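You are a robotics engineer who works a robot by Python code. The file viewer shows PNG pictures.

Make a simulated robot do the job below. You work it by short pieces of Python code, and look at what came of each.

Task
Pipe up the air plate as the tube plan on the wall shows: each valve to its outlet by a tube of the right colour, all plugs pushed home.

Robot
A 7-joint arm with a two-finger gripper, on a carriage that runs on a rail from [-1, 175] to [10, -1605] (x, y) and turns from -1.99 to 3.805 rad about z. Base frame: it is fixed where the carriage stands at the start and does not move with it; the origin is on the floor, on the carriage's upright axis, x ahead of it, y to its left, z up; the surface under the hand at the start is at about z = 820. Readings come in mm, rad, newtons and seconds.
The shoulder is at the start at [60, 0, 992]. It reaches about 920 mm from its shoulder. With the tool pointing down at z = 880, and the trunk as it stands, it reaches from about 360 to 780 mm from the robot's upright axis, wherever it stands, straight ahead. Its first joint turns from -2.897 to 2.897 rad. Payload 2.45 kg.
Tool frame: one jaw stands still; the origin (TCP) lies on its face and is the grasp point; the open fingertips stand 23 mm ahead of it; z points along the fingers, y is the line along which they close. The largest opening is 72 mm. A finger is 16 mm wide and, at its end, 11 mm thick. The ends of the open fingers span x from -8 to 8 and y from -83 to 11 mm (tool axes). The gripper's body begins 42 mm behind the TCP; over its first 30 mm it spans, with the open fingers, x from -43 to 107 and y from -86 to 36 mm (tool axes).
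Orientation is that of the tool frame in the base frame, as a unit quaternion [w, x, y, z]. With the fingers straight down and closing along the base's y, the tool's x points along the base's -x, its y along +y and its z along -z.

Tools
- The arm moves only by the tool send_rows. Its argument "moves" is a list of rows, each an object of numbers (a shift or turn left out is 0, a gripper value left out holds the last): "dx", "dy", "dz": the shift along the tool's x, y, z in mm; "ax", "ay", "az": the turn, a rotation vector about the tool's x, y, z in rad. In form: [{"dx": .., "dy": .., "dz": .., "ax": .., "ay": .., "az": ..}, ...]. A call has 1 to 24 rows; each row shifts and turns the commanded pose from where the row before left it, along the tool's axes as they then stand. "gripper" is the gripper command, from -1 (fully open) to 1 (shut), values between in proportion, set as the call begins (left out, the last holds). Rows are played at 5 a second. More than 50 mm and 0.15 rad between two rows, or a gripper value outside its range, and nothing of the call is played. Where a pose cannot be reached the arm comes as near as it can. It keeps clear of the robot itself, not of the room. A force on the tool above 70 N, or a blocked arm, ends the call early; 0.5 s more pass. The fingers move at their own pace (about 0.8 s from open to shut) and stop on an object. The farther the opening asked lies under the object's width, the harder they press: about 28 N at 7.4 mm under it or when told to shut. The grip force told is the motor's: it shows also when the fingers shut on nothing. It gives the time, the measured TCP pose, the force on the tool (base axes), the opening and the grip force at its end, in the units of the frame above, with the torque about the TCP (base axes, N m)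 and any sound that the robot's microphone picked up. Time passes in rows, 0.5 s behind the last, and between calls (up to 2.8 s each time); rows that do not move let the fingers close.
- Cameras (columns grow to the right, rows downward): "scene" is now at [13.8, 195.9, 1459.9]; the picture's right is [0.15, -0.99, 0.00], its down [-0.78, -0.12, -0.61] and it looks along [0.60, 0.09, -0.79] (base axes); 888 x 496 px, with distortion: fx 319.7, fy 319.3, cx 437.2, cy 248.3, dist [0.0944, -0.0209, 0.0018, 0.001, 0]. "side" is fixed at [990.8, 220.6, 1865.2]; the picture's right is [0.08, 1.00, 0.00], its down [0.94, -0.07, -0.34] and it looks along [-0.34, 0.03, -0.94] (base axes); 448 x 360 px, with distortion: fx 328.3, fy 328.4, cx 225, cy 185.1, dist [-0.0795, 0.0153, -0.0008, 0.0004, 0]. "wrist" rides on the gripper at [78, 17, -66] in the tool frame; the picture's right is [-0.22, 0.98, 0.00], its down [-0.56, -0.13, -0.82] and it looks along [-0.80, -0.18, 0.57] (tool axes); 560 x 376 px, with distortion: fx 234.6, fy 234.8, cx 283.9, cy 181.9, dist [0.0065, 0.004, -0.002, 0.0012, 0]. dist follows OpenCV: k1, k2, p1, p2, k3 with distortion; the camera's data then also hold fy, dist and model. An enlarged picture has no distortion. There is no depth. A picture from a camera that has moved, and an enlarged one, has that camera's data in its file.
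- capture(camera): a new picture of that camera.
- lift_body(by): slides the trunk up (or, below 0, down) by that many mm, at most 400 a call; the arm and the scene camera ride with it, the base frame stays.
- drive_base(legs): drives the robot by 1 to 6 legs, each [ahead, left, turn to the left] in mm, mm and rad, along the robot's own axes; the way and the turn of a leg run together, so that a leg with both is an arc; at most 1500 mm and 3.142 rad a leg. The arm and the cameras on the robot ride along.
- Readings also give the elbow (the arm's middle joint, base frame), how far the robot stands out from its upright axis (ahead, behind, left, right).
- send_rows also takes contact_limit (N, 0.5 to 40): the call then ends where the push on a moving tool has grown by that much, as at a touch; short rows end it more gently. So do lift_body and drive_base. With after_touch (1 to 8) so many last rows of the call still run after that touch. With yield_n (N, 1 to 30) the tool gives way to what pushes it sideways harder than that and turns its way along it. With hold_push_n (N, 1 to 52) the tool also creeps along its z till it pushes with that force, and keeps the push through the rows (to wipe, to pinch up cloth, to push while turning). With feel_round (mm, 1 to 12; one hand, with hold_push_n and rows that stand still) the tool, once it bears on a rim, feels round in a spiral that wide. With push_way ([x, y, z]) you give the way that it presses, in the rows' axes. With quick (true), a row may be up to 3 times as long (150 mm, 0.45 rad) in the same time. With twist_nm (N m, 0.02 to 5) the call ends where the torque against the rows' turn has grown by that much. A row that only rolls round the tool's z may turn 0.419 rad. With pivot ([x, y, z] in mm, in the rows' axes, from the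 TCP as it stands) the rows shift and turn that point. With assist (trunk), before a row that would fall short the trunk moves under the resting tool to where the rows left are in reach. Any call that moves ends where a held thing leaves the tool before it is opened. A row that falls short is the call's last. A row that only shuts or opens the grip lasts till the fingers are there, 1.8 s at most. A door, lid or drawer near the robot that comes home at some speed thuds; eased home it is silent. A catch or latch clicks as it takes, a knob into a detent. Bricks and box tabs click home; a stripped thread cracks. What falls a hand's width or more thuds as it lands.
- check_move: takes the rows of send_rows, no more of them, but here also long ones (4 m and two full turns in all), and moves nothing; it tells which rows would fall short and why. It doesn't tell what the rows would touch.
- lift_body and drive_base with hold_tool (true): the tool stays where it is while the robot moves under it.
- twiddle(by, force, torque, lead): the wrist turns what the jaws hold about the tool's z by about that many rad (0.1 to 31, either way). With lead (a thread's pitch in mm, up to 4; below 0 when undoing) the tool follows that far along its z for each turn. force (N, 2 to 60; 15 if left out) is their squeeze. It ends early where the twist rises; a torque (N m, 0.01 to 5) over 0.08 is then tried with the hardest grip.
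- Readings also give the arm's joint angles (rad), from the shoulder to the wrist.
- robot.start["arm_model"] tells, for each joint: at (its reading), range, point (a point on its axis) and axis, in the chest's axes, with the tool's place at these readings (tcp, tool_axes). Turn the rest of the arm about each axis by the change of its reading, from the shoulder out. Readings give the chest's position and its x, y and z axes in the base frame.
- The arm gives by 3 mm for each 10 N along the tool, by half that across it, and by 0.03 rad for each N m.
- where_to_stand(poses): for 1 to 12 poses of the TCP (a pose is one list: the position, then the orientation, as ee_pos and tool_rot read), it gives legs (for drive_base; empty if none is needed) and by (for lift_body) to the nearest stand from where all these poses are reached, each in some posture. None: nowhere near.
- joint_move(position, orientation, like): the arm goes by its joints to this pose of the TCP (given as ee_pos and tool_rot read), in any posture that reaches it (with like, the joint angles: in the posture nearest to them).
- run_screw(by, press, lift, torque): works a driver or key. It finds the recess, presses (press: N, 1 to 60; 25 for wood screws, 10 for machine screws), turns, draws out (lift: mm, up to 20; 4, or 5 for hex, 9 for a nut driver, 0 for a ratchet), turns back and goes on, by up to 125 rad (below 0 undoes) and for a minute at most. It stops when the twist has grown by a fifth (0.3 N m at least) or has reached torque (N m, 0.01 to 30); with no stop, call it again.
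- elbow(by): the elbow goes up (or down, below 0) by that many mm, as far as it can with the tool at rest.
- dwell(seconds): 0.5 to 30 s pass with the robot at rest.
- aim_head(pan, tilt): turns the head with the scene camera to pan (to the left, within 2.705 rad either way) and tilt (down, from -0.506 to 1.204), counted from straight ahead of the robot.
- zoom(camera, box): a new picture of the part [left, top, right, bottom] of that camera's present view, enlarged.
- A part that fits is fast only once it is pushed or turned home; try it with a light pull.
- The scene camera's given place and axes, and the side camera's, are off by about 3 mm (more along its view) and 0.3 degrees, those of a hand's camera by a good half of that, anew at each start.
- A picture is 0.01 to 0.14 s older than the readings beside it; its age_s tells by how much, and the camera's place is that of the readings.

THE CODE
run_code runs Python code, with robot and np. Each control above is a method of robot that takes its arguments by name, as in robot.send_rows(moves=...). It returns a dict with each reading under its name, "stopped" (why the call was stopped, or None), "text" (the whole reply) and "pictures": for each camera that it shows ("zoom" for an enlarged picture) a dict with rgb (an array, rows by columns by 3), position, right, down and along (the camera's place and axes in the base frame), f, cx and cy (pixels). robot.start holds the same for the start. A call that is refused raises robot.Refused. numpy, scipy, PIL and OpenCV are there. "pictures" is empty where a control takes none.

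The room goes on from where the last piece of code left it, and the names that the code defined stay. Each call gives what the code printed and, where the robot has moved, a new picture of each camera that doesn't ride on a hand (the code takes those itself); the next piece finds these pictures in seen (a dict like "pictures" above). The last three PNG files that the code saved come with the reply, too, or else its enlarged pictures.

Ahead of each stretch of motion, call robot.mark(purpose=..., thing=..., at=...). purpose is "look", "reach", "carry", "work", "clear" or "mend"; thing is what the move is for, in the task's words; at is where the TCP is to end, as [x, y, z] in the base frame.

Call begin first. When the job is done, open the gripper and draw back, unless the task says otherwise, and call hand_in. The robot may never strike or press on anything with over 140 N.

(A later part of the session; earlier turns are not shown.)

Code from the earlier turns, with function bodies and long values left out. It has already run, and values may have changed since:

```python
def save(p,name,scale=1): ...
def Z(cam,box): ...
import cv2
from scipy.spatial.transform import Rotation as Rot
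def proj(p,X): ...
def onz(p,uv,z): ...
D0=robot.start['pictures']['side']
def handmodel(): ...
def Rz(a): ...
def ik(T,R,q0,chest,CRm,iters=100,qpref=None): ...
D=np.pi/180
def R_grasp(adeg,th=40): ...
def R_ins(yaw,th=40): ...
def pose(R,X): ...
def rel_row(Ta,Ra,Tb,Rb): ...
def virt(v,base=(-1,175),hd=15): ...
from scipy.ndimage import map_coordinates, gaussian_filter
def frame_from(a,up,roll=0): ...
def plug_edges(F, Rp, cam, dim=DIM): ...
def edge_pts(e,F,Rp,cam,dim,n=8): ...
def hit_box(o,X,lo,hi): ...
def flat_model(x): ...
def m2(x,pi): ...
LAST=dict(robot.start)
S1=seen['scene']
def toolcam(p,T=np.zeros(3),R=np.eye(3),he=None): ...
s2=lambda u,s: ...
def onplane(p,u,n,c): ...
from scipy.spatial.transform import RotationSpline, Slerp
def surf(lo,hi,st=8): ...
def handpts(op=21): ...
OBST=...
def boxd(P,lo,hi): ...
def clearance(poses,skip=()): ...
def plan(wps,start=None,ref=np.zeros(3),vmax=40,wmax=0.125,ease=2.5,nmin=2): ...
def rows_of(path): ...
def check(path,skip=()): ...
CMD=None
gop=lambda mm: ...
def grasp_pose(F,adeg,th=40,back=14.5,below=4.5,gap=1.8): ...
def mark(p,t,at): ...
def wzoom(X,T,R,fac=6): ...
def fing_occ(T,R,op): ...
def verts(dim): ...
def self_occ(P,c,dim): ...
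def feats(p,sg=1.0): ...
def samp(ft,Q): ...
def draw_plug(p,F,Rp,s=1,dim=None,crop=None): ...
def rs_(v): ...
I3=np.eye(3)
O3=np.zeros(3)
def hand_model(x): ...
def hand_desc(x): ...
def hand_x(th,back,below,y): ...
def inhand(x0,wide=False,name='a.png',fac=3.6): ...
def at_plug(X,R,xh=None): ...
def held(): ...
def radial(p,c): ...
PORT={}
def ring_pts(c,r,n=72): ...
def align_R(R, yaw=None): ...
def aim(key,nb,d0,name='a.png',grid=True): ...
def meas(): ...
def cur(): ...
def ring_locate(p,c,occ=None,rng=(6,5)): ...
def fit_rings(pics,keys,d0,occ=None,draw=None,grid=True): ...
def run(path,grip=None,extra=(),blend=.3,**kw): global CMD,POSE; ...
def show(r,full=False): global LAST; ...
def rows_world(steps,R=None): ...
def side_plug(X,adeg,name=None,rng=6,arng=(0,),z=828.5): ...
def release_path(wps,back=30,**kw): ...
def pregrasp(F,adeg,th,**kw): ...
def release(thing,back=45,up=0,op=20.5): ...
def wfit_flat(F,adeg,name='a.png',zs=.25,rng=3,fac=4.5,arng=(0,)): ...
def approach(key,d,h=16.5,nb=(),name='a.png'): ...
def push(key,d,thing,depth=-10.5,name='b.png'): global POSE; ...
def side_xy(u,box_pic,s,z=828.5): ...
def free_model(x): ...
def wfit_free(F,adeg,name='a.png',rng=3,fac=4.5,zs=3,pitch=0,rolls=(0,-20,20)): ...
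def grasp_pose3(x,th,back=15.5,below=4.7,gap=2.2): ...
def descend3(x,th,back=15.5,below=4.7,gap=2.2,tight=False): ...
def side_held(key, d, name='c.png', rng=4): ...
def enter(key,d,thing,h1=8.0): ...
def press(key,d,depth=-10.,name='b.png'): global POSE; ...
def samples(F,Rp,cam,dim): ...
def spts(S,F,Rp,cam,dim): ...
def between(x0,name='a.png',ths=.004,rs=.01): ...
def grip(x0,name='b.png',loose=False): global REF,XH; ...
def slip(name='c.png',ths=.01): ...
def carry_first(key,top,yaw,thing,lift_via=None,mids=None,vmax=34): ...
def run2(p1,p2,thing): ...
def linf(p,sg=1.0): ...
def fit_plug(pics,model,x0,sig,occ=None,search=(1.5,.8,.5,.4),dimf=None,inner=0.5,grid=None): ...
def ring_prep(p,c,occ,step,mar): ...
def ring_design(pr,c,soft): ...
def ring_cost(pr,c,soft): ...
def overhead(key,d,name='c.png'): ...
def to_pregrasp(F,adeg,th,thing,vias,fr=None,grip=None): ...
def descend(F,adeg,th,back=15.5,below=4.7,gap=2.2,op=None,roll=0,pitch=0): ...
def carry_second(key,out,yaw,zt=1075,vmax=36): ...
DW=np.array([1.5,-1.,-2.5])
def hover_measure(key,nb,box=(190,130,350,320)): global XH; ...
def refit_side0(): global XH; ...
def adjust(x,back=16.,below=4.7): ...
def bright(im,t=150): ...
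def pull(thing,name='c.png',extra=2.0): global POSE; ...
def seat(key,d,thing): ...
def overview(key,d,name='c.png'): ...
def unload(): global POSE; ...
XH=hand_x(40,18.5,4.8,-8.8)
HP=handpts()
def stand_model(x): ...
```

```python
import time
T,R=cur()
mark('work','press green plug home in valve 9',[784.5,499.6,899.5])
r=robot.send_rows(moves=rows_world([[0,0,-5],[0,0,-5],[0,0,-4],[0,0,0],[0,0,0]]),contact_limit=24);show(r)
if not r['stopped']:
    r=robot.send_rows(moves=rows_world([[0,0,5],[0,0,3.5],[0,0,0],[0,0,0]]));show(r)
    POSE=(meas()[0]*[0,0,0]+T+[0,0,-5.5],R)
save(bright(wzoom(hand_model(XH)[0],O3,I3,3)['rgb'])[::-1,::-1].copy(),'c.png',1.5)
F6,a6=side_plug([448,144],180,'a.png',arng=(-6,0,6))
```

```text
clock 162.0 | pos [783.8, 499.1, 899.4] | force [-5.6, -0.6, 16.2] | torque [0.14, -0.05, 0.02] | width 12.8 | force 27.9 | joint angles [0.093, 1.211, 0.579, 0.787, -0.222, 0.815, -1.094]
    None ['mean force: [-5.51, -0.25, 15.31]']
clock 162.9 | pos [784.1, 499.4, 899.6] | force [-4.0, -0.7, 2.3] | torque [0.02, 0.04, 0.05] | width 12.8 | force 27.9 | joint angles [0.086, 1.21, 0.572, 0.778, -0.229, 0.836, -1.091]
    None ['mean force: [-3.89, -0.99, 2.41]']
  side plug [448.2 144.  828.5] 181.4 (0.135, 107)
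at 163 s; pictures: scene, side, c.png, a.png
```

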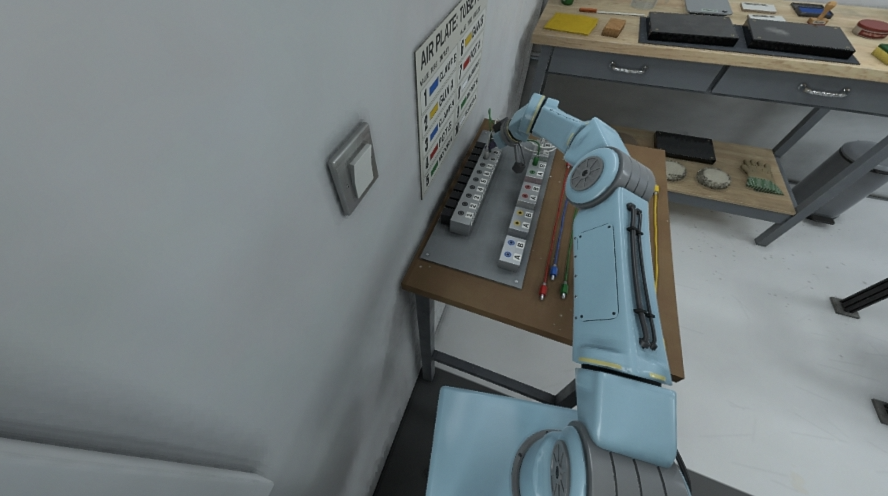

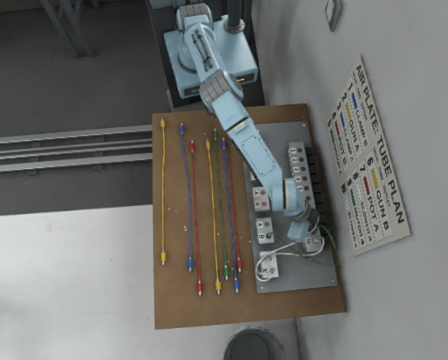

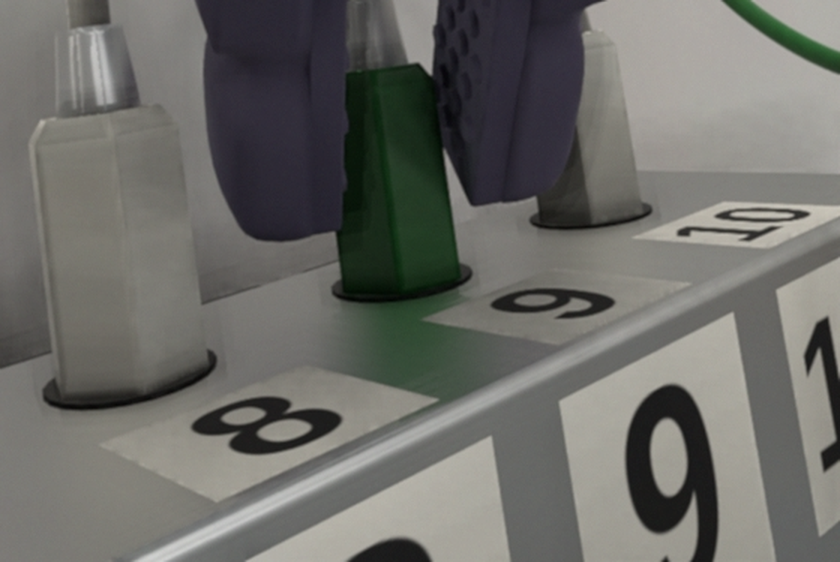

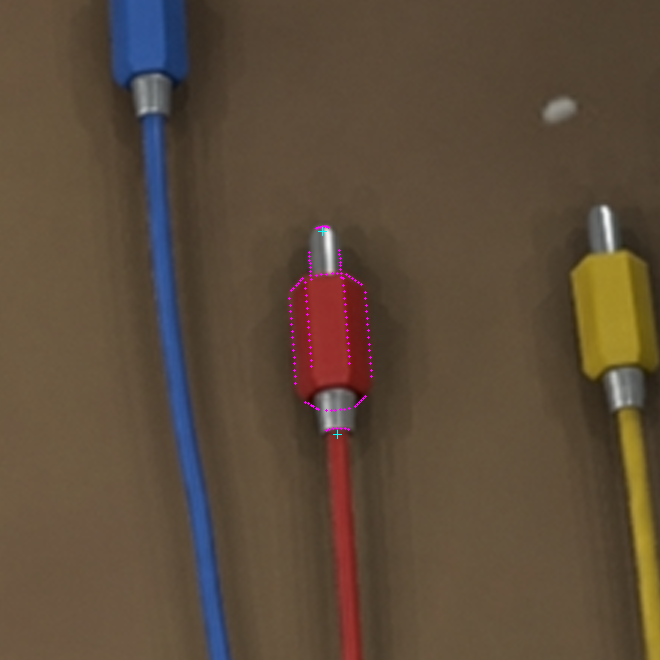

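```python
T,R=cur();y=R[:,1];z=R[:,2]
path=[(T,R),(T+y*.8,R),(T+y*1.4,R),(T+y*2.0-z*3,R),(T+y*2.2-z*16,R),(T+y*2.2-z*45,R)]
mark('clear','green plug in valve 9',path[-1][0]);r=run(path,grip=gop(20.5))
T,R=cur()
save(bright(wzoom(PORT['v9']+DW+[0,0,10],T,R,4)['rgb'])[::-1,::-1].copy(),'c.png',1.5)
```

```text
clock 165.0 | pos [770.2, 475.7, 934.5] | force [-0.9, 0.9, 0.1] | torque [0.0, 0.0, 0.02] | width 20.9 | force 0.1 | joint angles [0.159, 1.1, 0.592, 0.937, -0.206, 0.798, -1.082]
   err [1.2 0.8 1.4] [-0.11  0.06 -0.11]
at 165 s; pictures: scene, side, c.png
```

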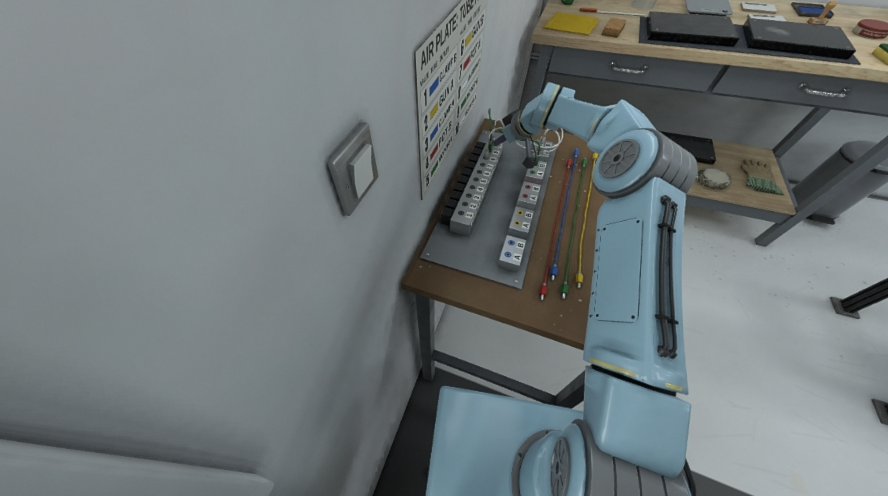

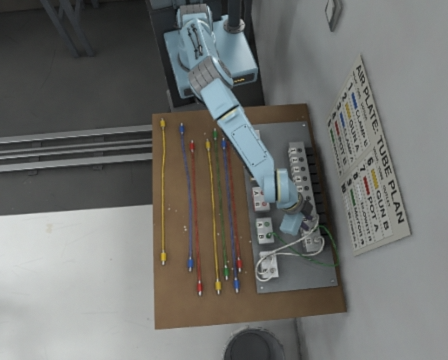

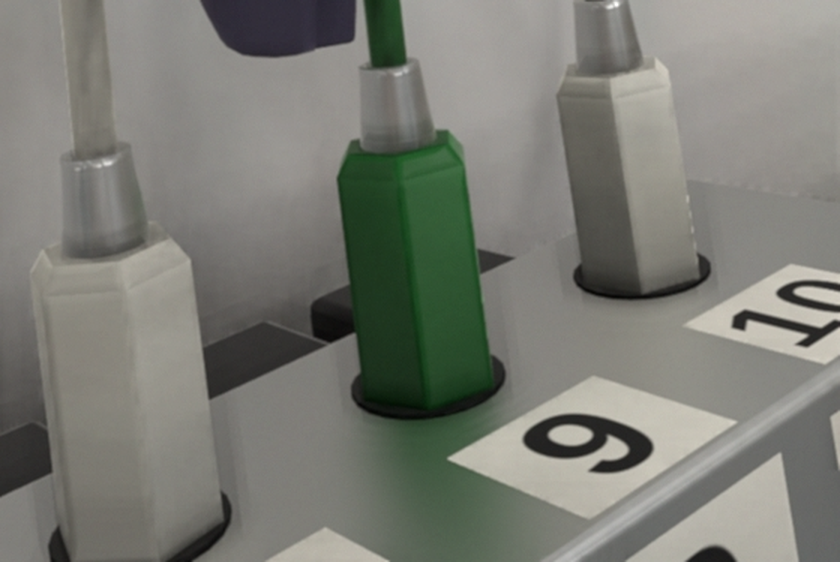

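```python
def vert_model(x): return np.array(x[:3]),frame_from([0,0,-1.],[1.,0,0],x[3])
def seat_height(keys,d0=DW,name='a.png',fac=5):
    T,R=cur();ims=[];out={}
    for key in keys:
        pz=wzoom(PORT[key]+d0+[0,0,12],T,R,fac);oc=fing_occ(T,R,LAST['gripper_width']);best=None
        # plug by itself
        for ro in (0,20,40):
            x,q=fit_plug([pz],vert_model,[*(PORT[key]+d0),ro*D],[3,3,3,.5],occ=lambda c,X:oc(c,X)|(X[:,2]<PORT[key][2]+d0[2]+1.5),grid=[(0,np.arange(-3,3.1,1)),(1,np.arange(-3,3.1,1)),(2,np.arange(-2,2.1,1))],search=(1.2,.8,.5,.4))
            if best is None or q[0]/q[1]**2<best[0]: best=(q[0]/q[1]**2,x,q)
        x=best[1]
        # ring under it, on the same upright axis
        g=linf(pz,1.).mean(-1);v=pz['position']-x[:3];a0=np.arctan2(v[1],v[0]);an=a0+np.linspace(-1.5,1.5,41)
        sm=lambda r,z:map_coordinates(g,proj(pz,np.c_[x[0]+r*np.cos(an),x[1]+r*np.sin(an),np.full(len(an),z)])[:,::-1].T,order=1).mean()
        hs=np.arange(-4,3,.05);sc=[sm(8,x[2]+h-.25)-sm(8,x[2]+h+.25) for h in hs];h=hs[int(np.argmax(sc))]
        out[key]=-h;print('  ',key,'plug',(x[:3]-PORT[key]).round(1),best[2],'face over ring foot %.2f'%-h)
        p2=dict(pz);p2['rgb']=bright(pz['rgb']);im=np.array(draw_plug(p2,*vert_model(x),s=1))
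        ims.append(im[::-1,::-1])
    if name: save(np.hstack(ims),name)
    return out
print(seat_height(['v8','v9','v10']))
```

```text
v8 plug [ 1.2 -0.8 -2.3] (0.013, 59) face over ring foot 0.05
   v9 plug [ 1.9 -0.  -2.7] (0.071, 58) face over ring foot 0.30
   v10 plug [ 0.9 -0.9 -2.7] (0.025, 59) face over ring foot -0.25
{'v8': np.float64(0.05000000000001403), 'v9': np.float64(0.30000000000001315), 'v10': np.float64(-0.2499999999999849)}
at 165 s; pictures: a.png
```

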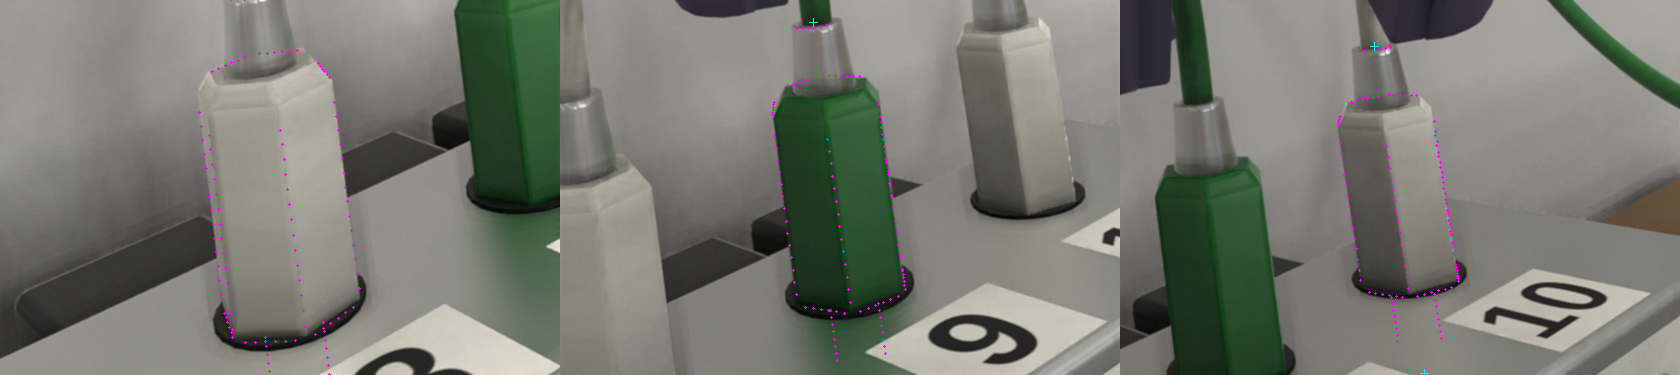

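```python
r=to_pregrasp(F6,a6,40,'red tube plug',[[715,405,985],[585,225,940]],fr=[.15,.75])
if not r['stopped']:
    F,ad=wfit_flat(F6,a6)
```

```text
rows 19 clear {'fing': (27.8, 'table'), 'fing_p': (11.0, 'v8'), 'body': (43.4, 'table'), 'body_p': (61.9, 'gB'), 'cam': (59.4, 'rblk'), 'cam_p': (84.8, 'gB')} | every row is in reach
clock 169.0 | pos [492.1, 152.1, 869.9] | force [0.1, 0.4, 0.3] | torque [-0.02, 0.05, -0.02] | width 20.9 | force 0.1 | joint angles [0.248, 0.897, -0.014, 1.566, -0.651, 1.876, -0.658]
   err [-0.7 -2.3  1.2] [ 0.11 -0.2   0.16]
  wrist plug [448.9 146.  826.3] 181.0 (0.022, 74)  free z [448.8 145.9 825.8] (0.035, 75)
at 169 s; pictures: scene, side, a.png
```

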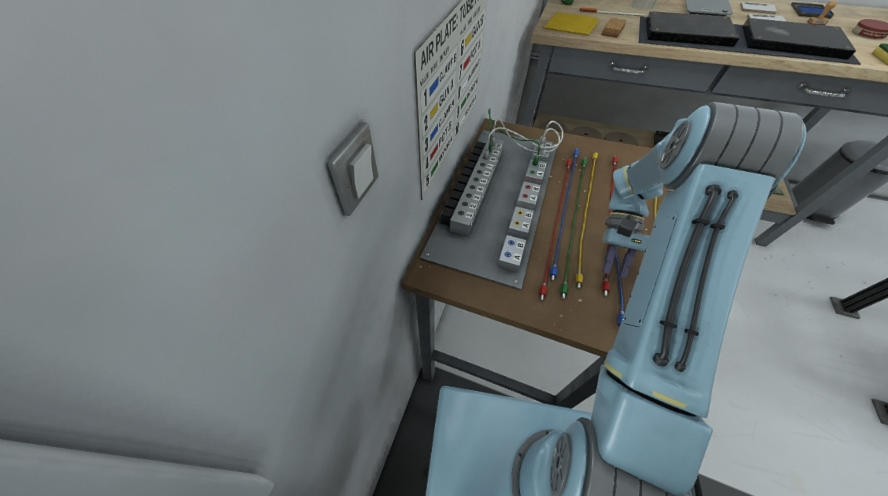

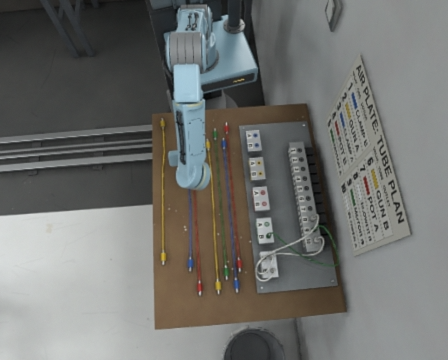

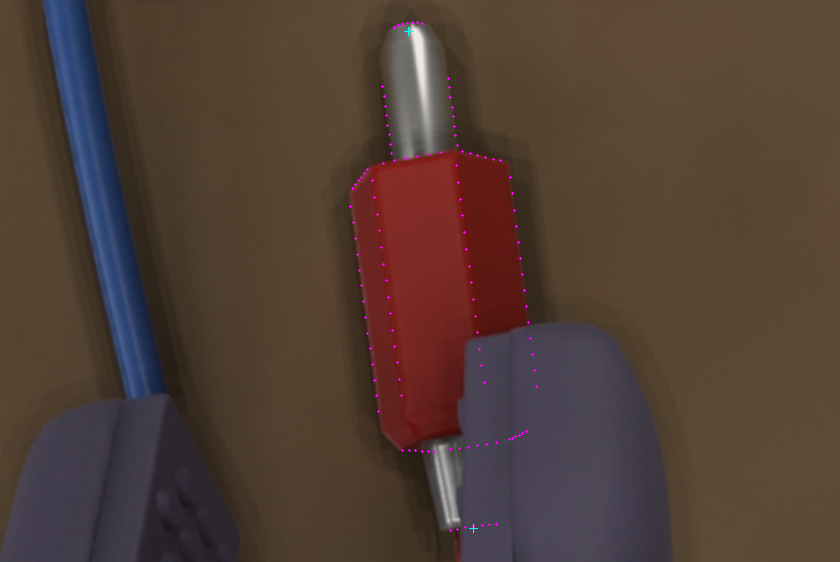

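```python
x=descend(F,ad,40,back=16,below=5.3)
```

```text
clock 170.7 | pos [477.1, 154.5, 840.8] | force [-0.5, 0.5, -0.2] | torque [-0.05, 0.01, 0.0] | width 20.9 | force 0.0 | joint angles [0.244, 0.923, -0.014, 1.625, -0.592, 1.766, -0.593]
   err [-0.1 -1.7 -1.1] [-0.04  0.05  0.29]
  between back 16.12 below 5.19 y -10.67 th 39.88 side 0.11 roll 0.6 (0.021, 97)
at 171 s; pictures: scene, side, a.png
```

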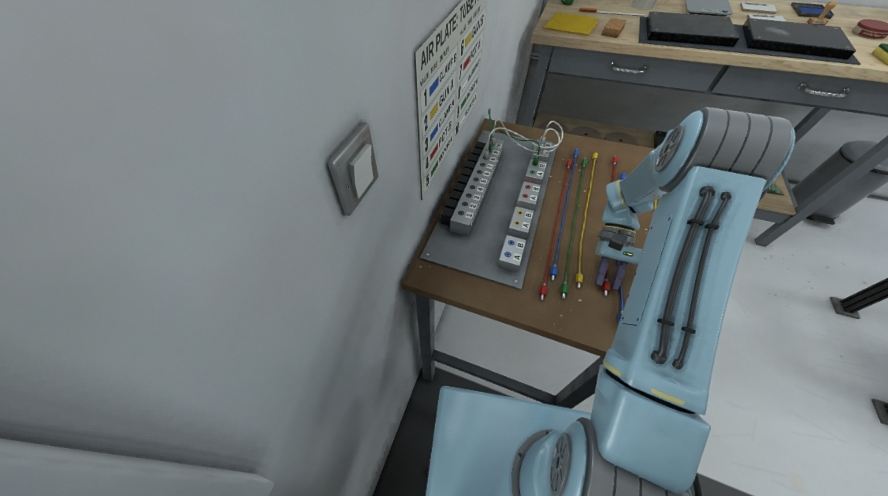

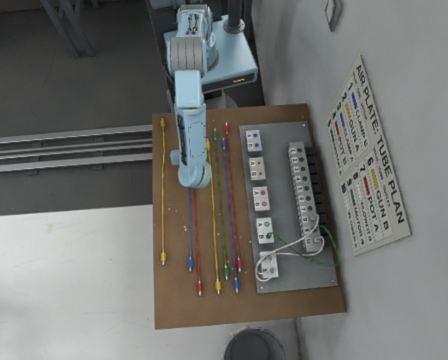

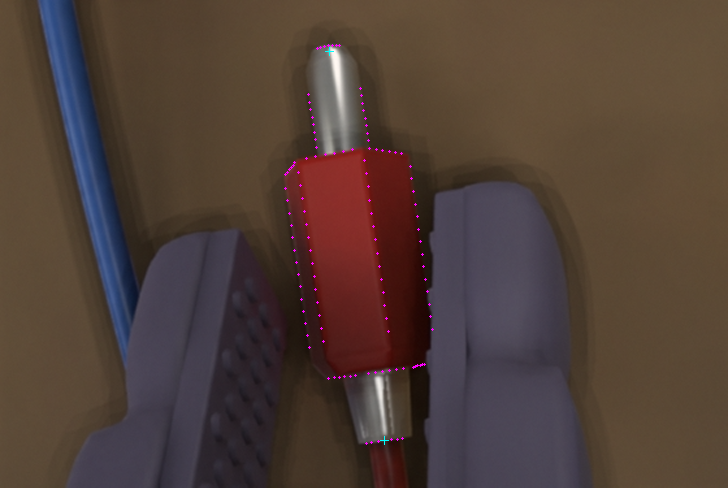

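```python
grip(x)
p1,p2=carry_first('rA',[380,152,1208],15,'',mids=[[450,178,1166],[535,232,1112],[612,305,1015]])
```

```text
clock 171.5 | pos [478.6, 155.8, 842.1] | force [0.6, 0.2, 0.1] | torque [0.0, 0.03, -0.01] | width 13.8 | force 27.8 | joint angles [0.246, 0.925, -0.016, 1.623, -0.593, 1.766, -0.597]
    None ['mean force: [-0.23, 0.05, 0.03]']
  gripped back 16.44 below 5.35 y -7.21 th 39.99 side 0.29 roll 1.0 (0.026, 76)
rows 38 clear {'fing': (0.7, 'table'), 'fing_p': (125.6, 'gB'), 'body': (16.3, 'table'), 'body_p': (160.8, 'gB'), 'cam': (35.1, 'yblk'), 'cam_p': (251.9, 'v8')} | every row is in reach
  final {'fing': (2.4, 'rblk'), 'fing_p': (124.7, 'gB'), 'body': (45.7, 'yblk'), 'body_p': (152.2, 'gB'), 'cam': (10.4, 'yblk'), 'cam_p': (251.9, 'v8')} 19 19
at 172 s; pictures: scene, side, b.png
```

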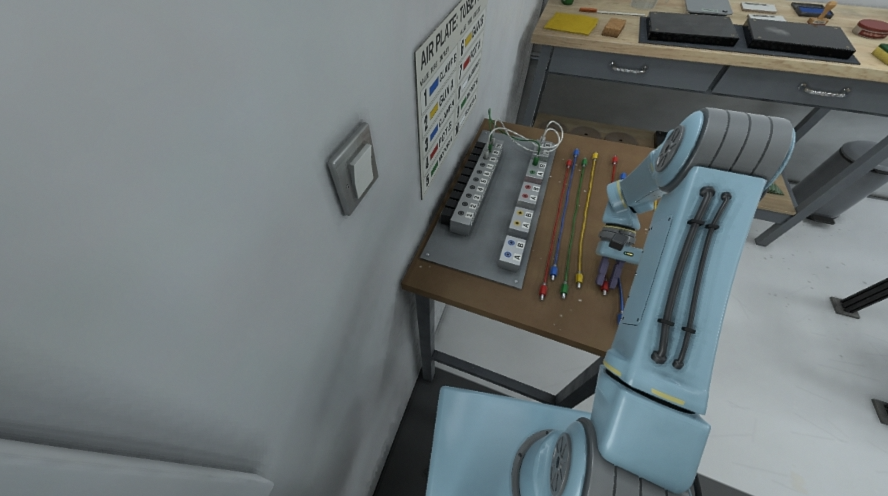

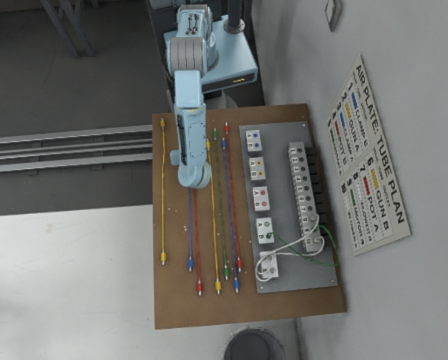

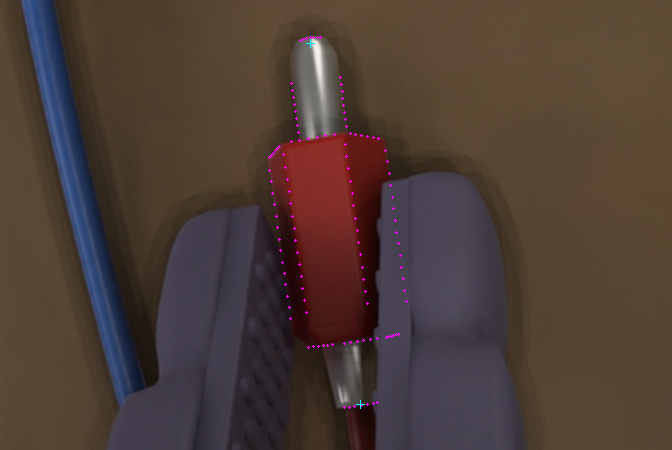

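```python
mark('carry','red tube to POT A',p2[-1][0]);r=run(p1,blend=0)
ca=robot.capture(camera='scene')['pictures']['scene'];cb=robot.capture(camera='side')['pictures']['side'];cw=robot.capture(camera='wrist')['pictures']['wrist']
save(Z('side',[130,90,290,250]),'a.png',2.2);save(cw,'b.png',1.6);save(Z('scene',[480,100,760,340]),'c.png',1.5)
```

```text
clock 175.7 | pos [364.9, 158.7, 1238.3] | force [-0.2, -0.2, -0.4] | torque [-0.04, 0.01, 0.02] | width 13.8 | force 28.0 | joint angles [0.3, -0.424, -0.045, 2.107, -0.084, 0.913, -0.522]
   err [0.9 0.7 1.3] [-0.15  0.21 -0.27]
at 177 s; pictures: scene, side, a.png, b.png, c.png
```

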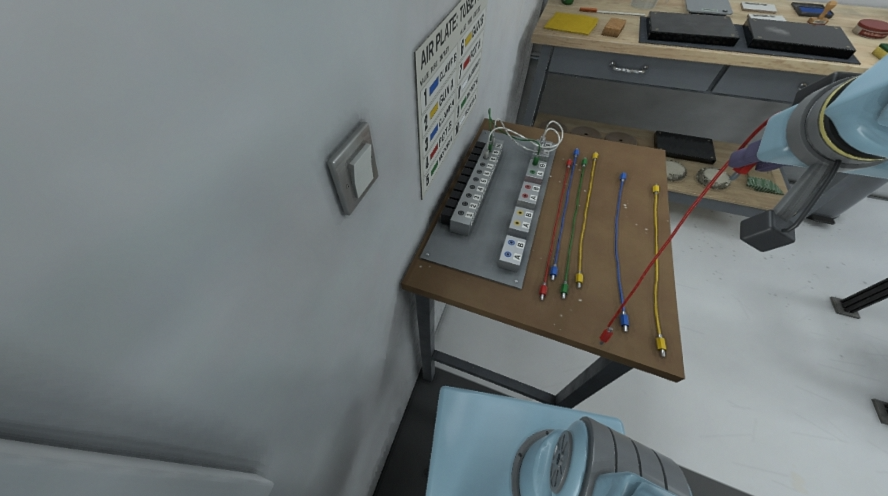

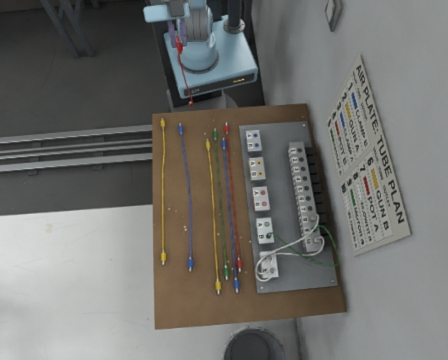

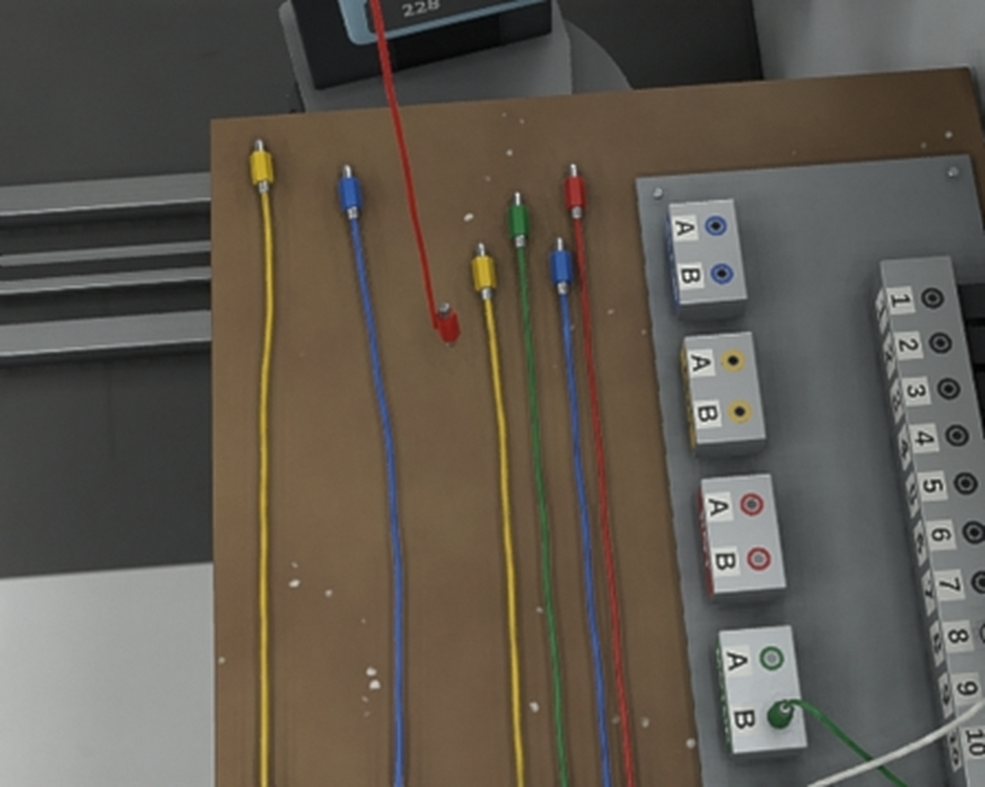

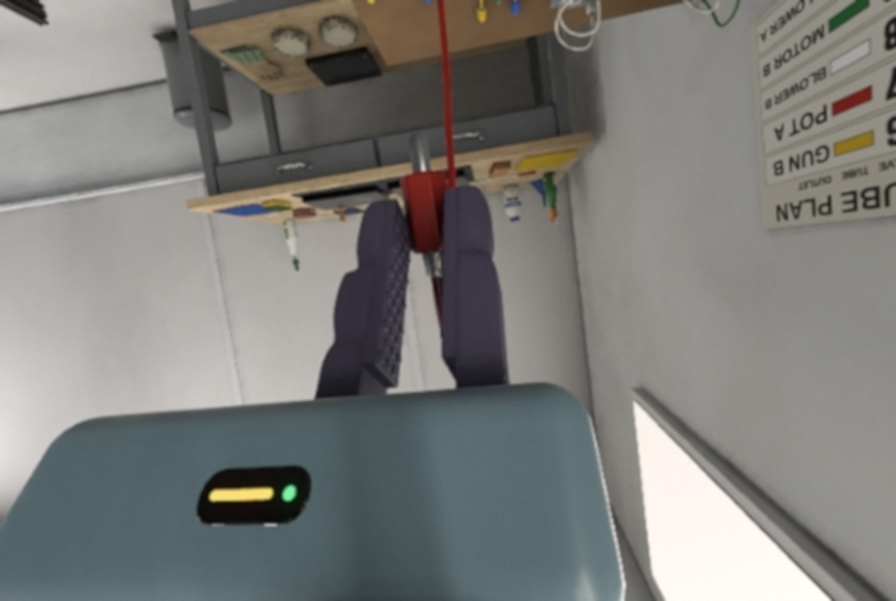

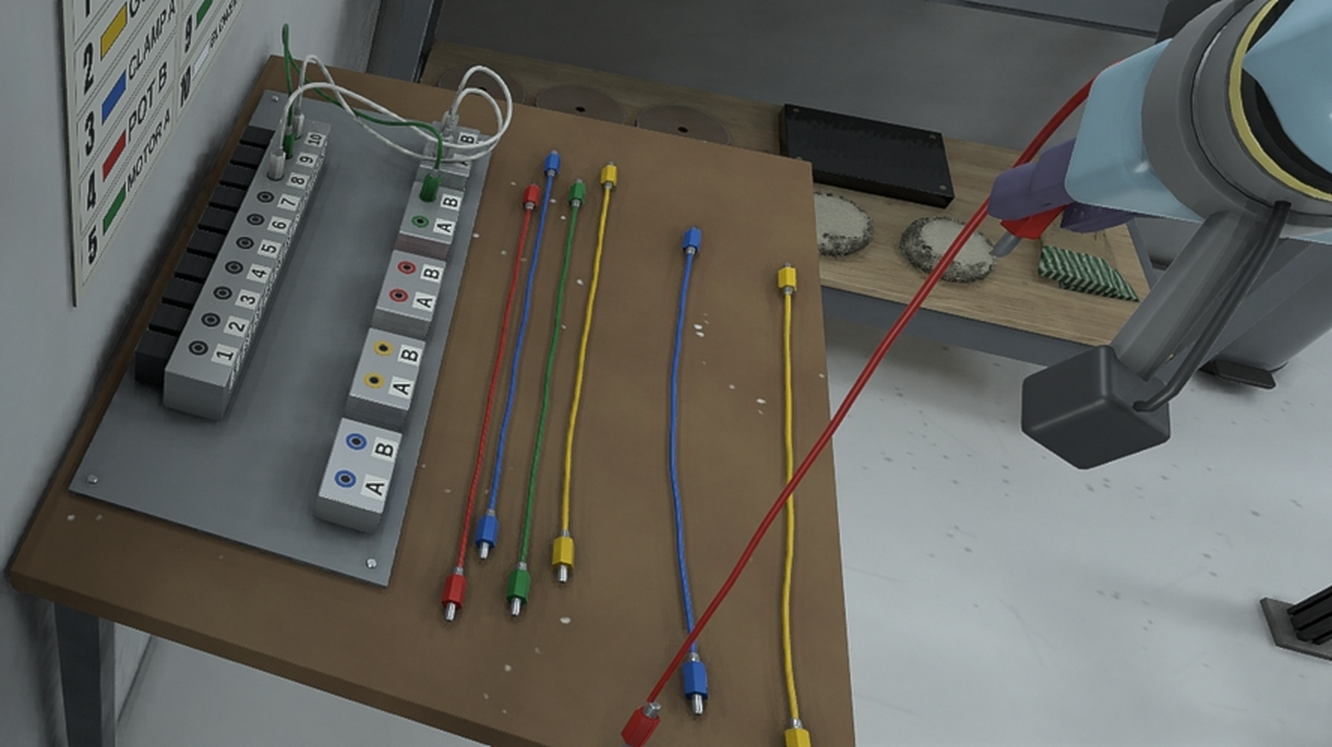

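```python
def red_blob(p,box,col='r'):
    im=p['rgb'].astype(float);R_,G_,B_=im[...,0],im[...,1],im[...,2]
    m={'r':(R_>1.9*G_)&(R_>60)&(R_>1.9*B_),'y':(G_>2.2*B_)&(R_>90)&(G_>.72*R_),'g':(G_>1.25*R_)&(G_>1.25*B_),'b':(B_>1.5*R_)&(B_>60)}[col]
    mm=np.zeros_like(m);mm[box[1]:box[3],box[0]:box[2]]=m[box[1]:box[3],box[0]:box[2]]
    dt=cv2.distanceTransform(mm.astype(np.uint8),cv2.DIST_L2,3);dt=cv2.GaussianBlur(dt,(0,0),1.2);j=np.unravel_index(dt.argmax(),dt.shape)
    return np.array([j[1],j[0]],float)
def tri(ps,us):
    A=np.zeros((3,3));b=np.zeros(3)
    for p,u in zip(ps,us):
        d=onz(p,u,900.)-p['position'];d/=np.linalg.norm(d);M=np.eye(3)-np.outer(d,d);A+=M;b+=M@p['position']
    return np.linalg.solve(A,b)
for i in range(8):
    r=robot.capture(camera='side');p=r['pictures']['side'];u=red_blob(p,(180,85,212,190))
    print(r.get('clock'),p.get('age_s'),u,onz(D0,u,880.).round(0))
pa=robot.capture(camera='scene')['pictures']['scene'];ua=red_blob(pa,(570,230,650,380));print(ua,tri([D0,S1],[u,ua]).round(0))
```

```text
None 0.095 [185. 119.] [378. 128. 880.]
None 0.079 [186. 113.] [354. 132. 880.]
None 0.042 [188. 110.] [342. 140. 880.]
None 0.062 [188. 110.] [342. 140. 880.]
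None 0.092 [188. 110.] [342. 140. 880.]
None 0.056 [190. 108.] [335. 147. 880.]
None 0.086 [189. 108.] [334. 144. 880.]
None 0.049 [191. 108.] [335. 151. 880.]
[603. 329.] [328. 155. 866.]
at 180 s; pictures: none, as the robot has not moved
```

```python
tr=[]
def track(n,box=(178,85,212,190),col='r',z=870.):
    out=[]
    for i in range(n):
        r=robot.capture(camera='side');p=r['pictures']['side'];u=red_blob(p,box,col);X=onz(D0,u,z);out.append(X[:2]);time.sleep(.08)
    return np.array(out),r
o,r=track(14);print(r['text'][:300]);print(o.round(0).T)
```

```text
taken
[[364. 344. 353. 387. 411. 454. 492. 503. 510. 506. 502. 499. 495. 491.]
 [131. 139. 152. 162. 168. 172. 171. 167. 160. 157. 157. 157. 157. 157.]]
at 184 s; pictures: none, as the robot has not moved
```

```python
def lay_path(key,yaw,slow,mids,nslow=7,vmax=34,hover=24):
    T,R=cur();F0,_=held();th=XH[3]/D;Rw=align_R(R_ins(yaw,th));Pp=PORT[key]+DW;Rm=Slerp([0,1],Rot.from_matrix(np.array([R,Rw])))
    p0=[(T,R)]+[at_plug(F0+(np.array(slow)-F0)*(i+1)/nslow,R) for i in range(nslow)]
    u=(Pp-np.array(mids[-1]))*[1,1,0];u/=np.linalg.norm(u)
    wps=[at_plug(m,Rm((i+1)/(len(mids)+.5)).as_matrix()) for i,m in enumerate(mids)]+[at_plug(Pp-u*9+[0,0,75],Rw),at_plug(Pp+[0,0,hover],Rw)]
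    p=p0+plan(wps,start=p0[-1],ref=hand_model(XH)[0],vmax=vmax,wmax=.115)[1:];p.append(p[-1]);check(p);return p
p2=lay_path('rA',15,[396,146,1186],[[462,166,1158],[542,226,1105],[614,305,1012]],nslow=6,vmax=36)
r=run(p2)
if not r['stopped']:
    d,u,v,sc,h,l=hover_measure('rA',['rB'],box=(150,100,310,290))
```

```text
rows 24 clear {'fing': (27.4, 'rblk'), 'fing_p': (125.6, 'gB'), 'body': (70.7, 'yblk'), 'body_p': (160.8, 'gB'), 'cam': (35.1, 'yblk'), 'cam_p': (251.9, 'v8')} | every row is in reach
clock 191.9 | pos [644.7, 374.2, 907.6] | force [-0.5, 0.2, 1.1] | torque [-0.01, -0.01, -0.03] | width 13.8 | force 28.0 | joint angles [-0.176, 0.661, -0.08, 1.855, 0.051, -0.077, 0.061]
   err [2.3 2.8 0.1] [ 0.06  0.27 -0.02]
  now back 16.54 below 5.11 y -7.18 th 40.65 side -0.03 roll -1.4 (0.044, 73)
  d [ 1.71 -1.81 -3.12] (0.575, [0.91, 0.6]) F-port [ 0.36  1.67 24.57] axis [-0.01  -0.003 -1.   ]
  overhead: along 2.23 lateral 1.23 (shift 1.45 -0.30) score 46
at 192 s; pictures: scene, side, a.png, c.png, b.png
```

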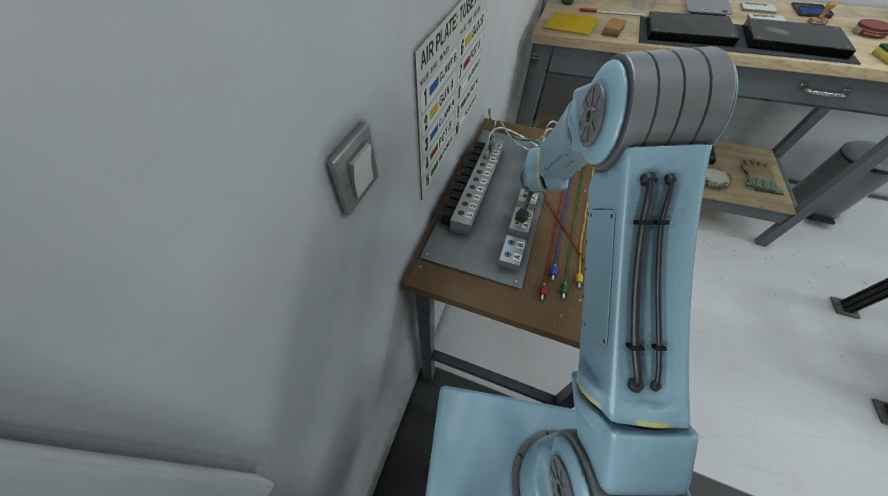

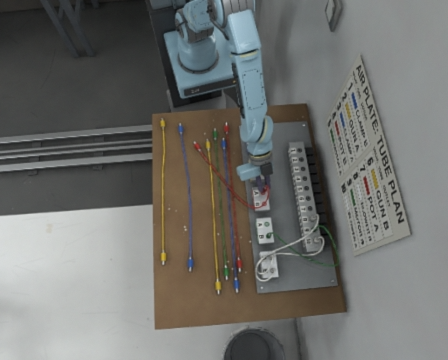

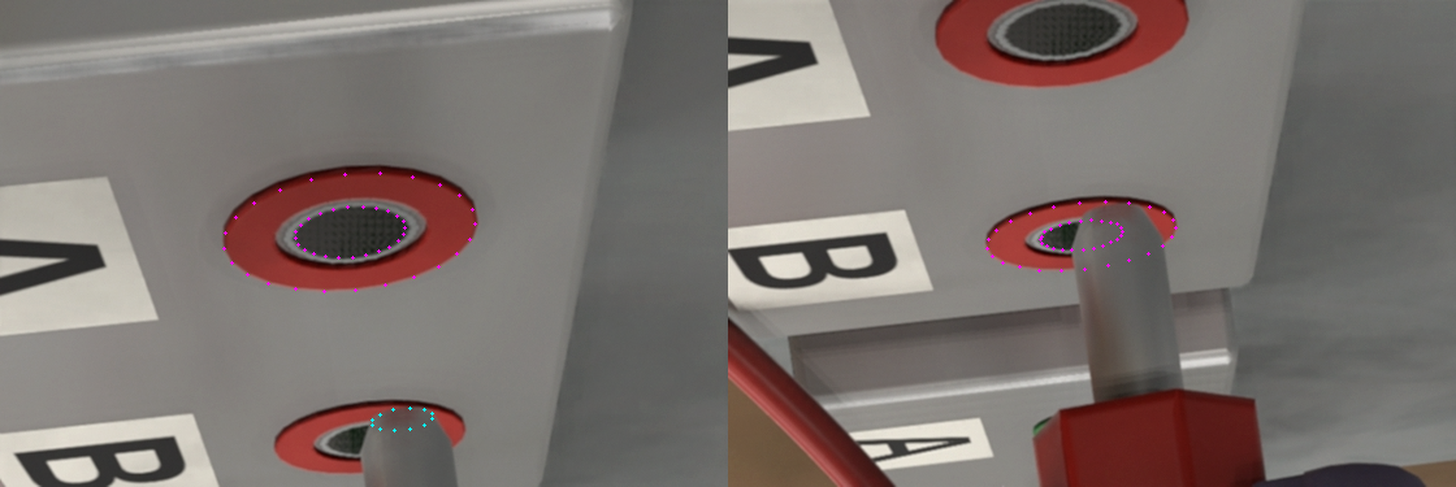

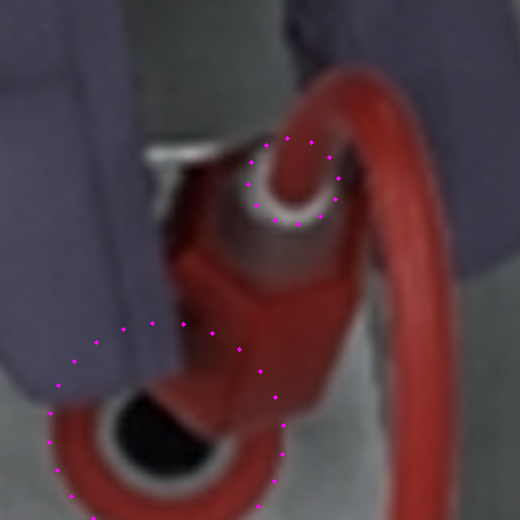

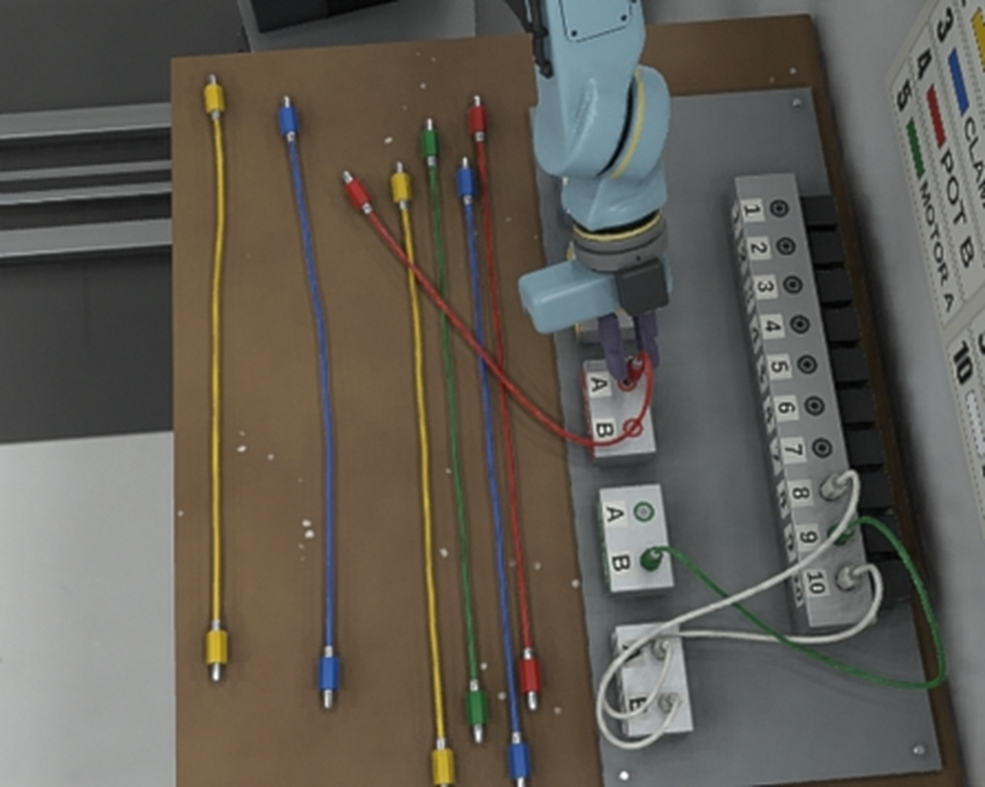

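```python
ok=seat('rA',d-h*u*0.6,'red plug into POT A')
```

```text
clock 193.2 | pos [643.3, 372.4, 892.3] | force [1.3, 0.5, 1.8] | torque [-0.02, -0.06, -0.05] | width 13.8 | force 27.8 | joint angles [-0.171, 0.689, -0.077, 1.871, 0.063, -0.129, 0.073]
   err [1.4 2.1 1.4] [-0.02 -0.11  0.1 ]
clock 195.3 | pos [642.7, 371.3, 883.2] | force [-1.5, 0.0, 1.9] | torque [0.0, 0.02, -0.07] | width 13.8 | force 27.8 | joint angles [-0.171, 0.703, -0.075, 1.883, 0.077, -0.178, 0.084]
    stopped in row 6: the force on the tool changed by as much as was asked; the commanded pose now lies on the row's line, as far along as the tool got ['heard: snap', "stopped in row 6: the force on the tool changed by as much as was asked; the commanded pose now lies on the row's line, as far along as the tool got"]
   err [ 0.9  1.  10.3] [ 0.1  -1.08  0.11]
clock 196.4 | pos [641.5, 371.7, 894.8] | force [-4.2, -1.1, -0.8] | torque [-0.04, 0.15, -0.02] | width 13.8 | force 27.9 | joint angles [-0.173, 0.682, -0.079, 1.878, 0.068, -0.145, 0.075]
    None ['mean force: [-3.74, -0.62, -0.89]', 'heard: pop']
CHECK PULL
at 196 s; pictures: scene, side, b.png
```

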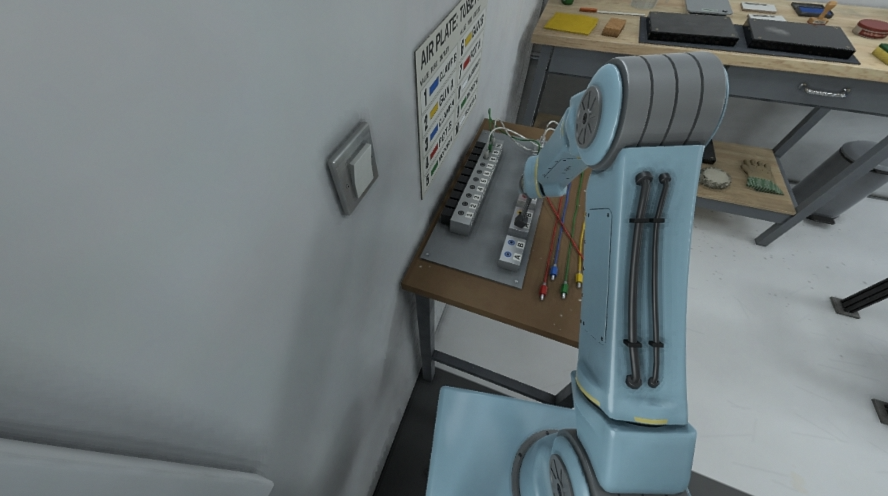

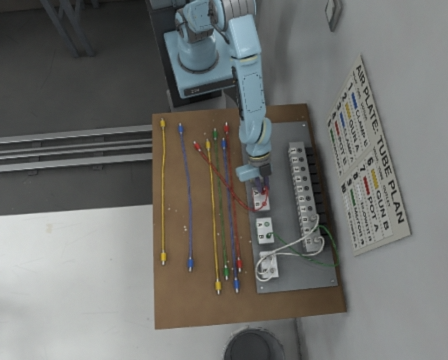

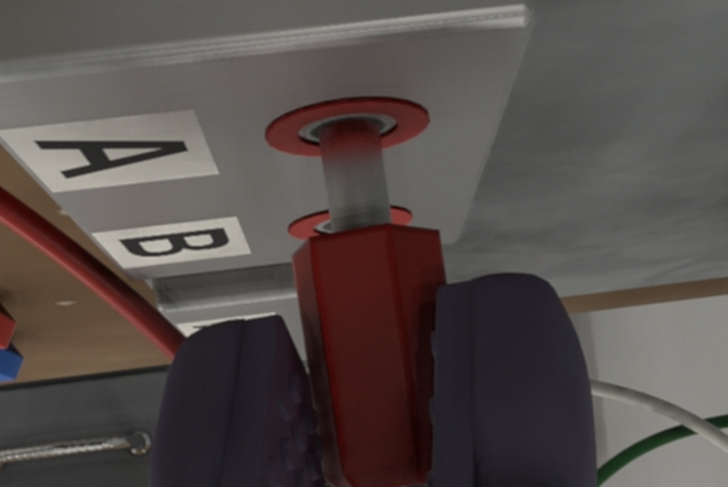

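```python
POSE=(meas()[0],POSE[1]);print(CMD[0],POSE[0],(Rot.from_matrix(meas()[1]@CMD[1].T).as_rotvec()/D).round(2))
print(hand_desc(XH))
x=slip('b.png',ths=.03)
XHold=XH.copy();XH=x
POSE=meas()
d2=aim('rA',['rB'],d)
u2,v2,sc2,h,l=overhead('rA',d2)
```

```text
[641.83395977 370.3091918  872.90782304] [641.5 371.7 894.8] [ 0.04 -0.83 -0.15]
back 16.49 below 5.23 y -7.20 th 40.32 side 0.13 roll -0.2
  now back 16.67 below 5.18 y -7.06 th 42.22 side 0.19 roll -2.6 (0.041, 77)
  d [-10.33  -0.92   1.51] (1.672, [0.81, 0.48]) F-port [10.75  0.27  7.5 ] axis [-0.025 -0.01  -1.   ]
  overhead: along 13.88 lateral -3.93 (shift 3.40 -1.50) score 8
at 196 s; pictures: b.png, a.png, c.png
```

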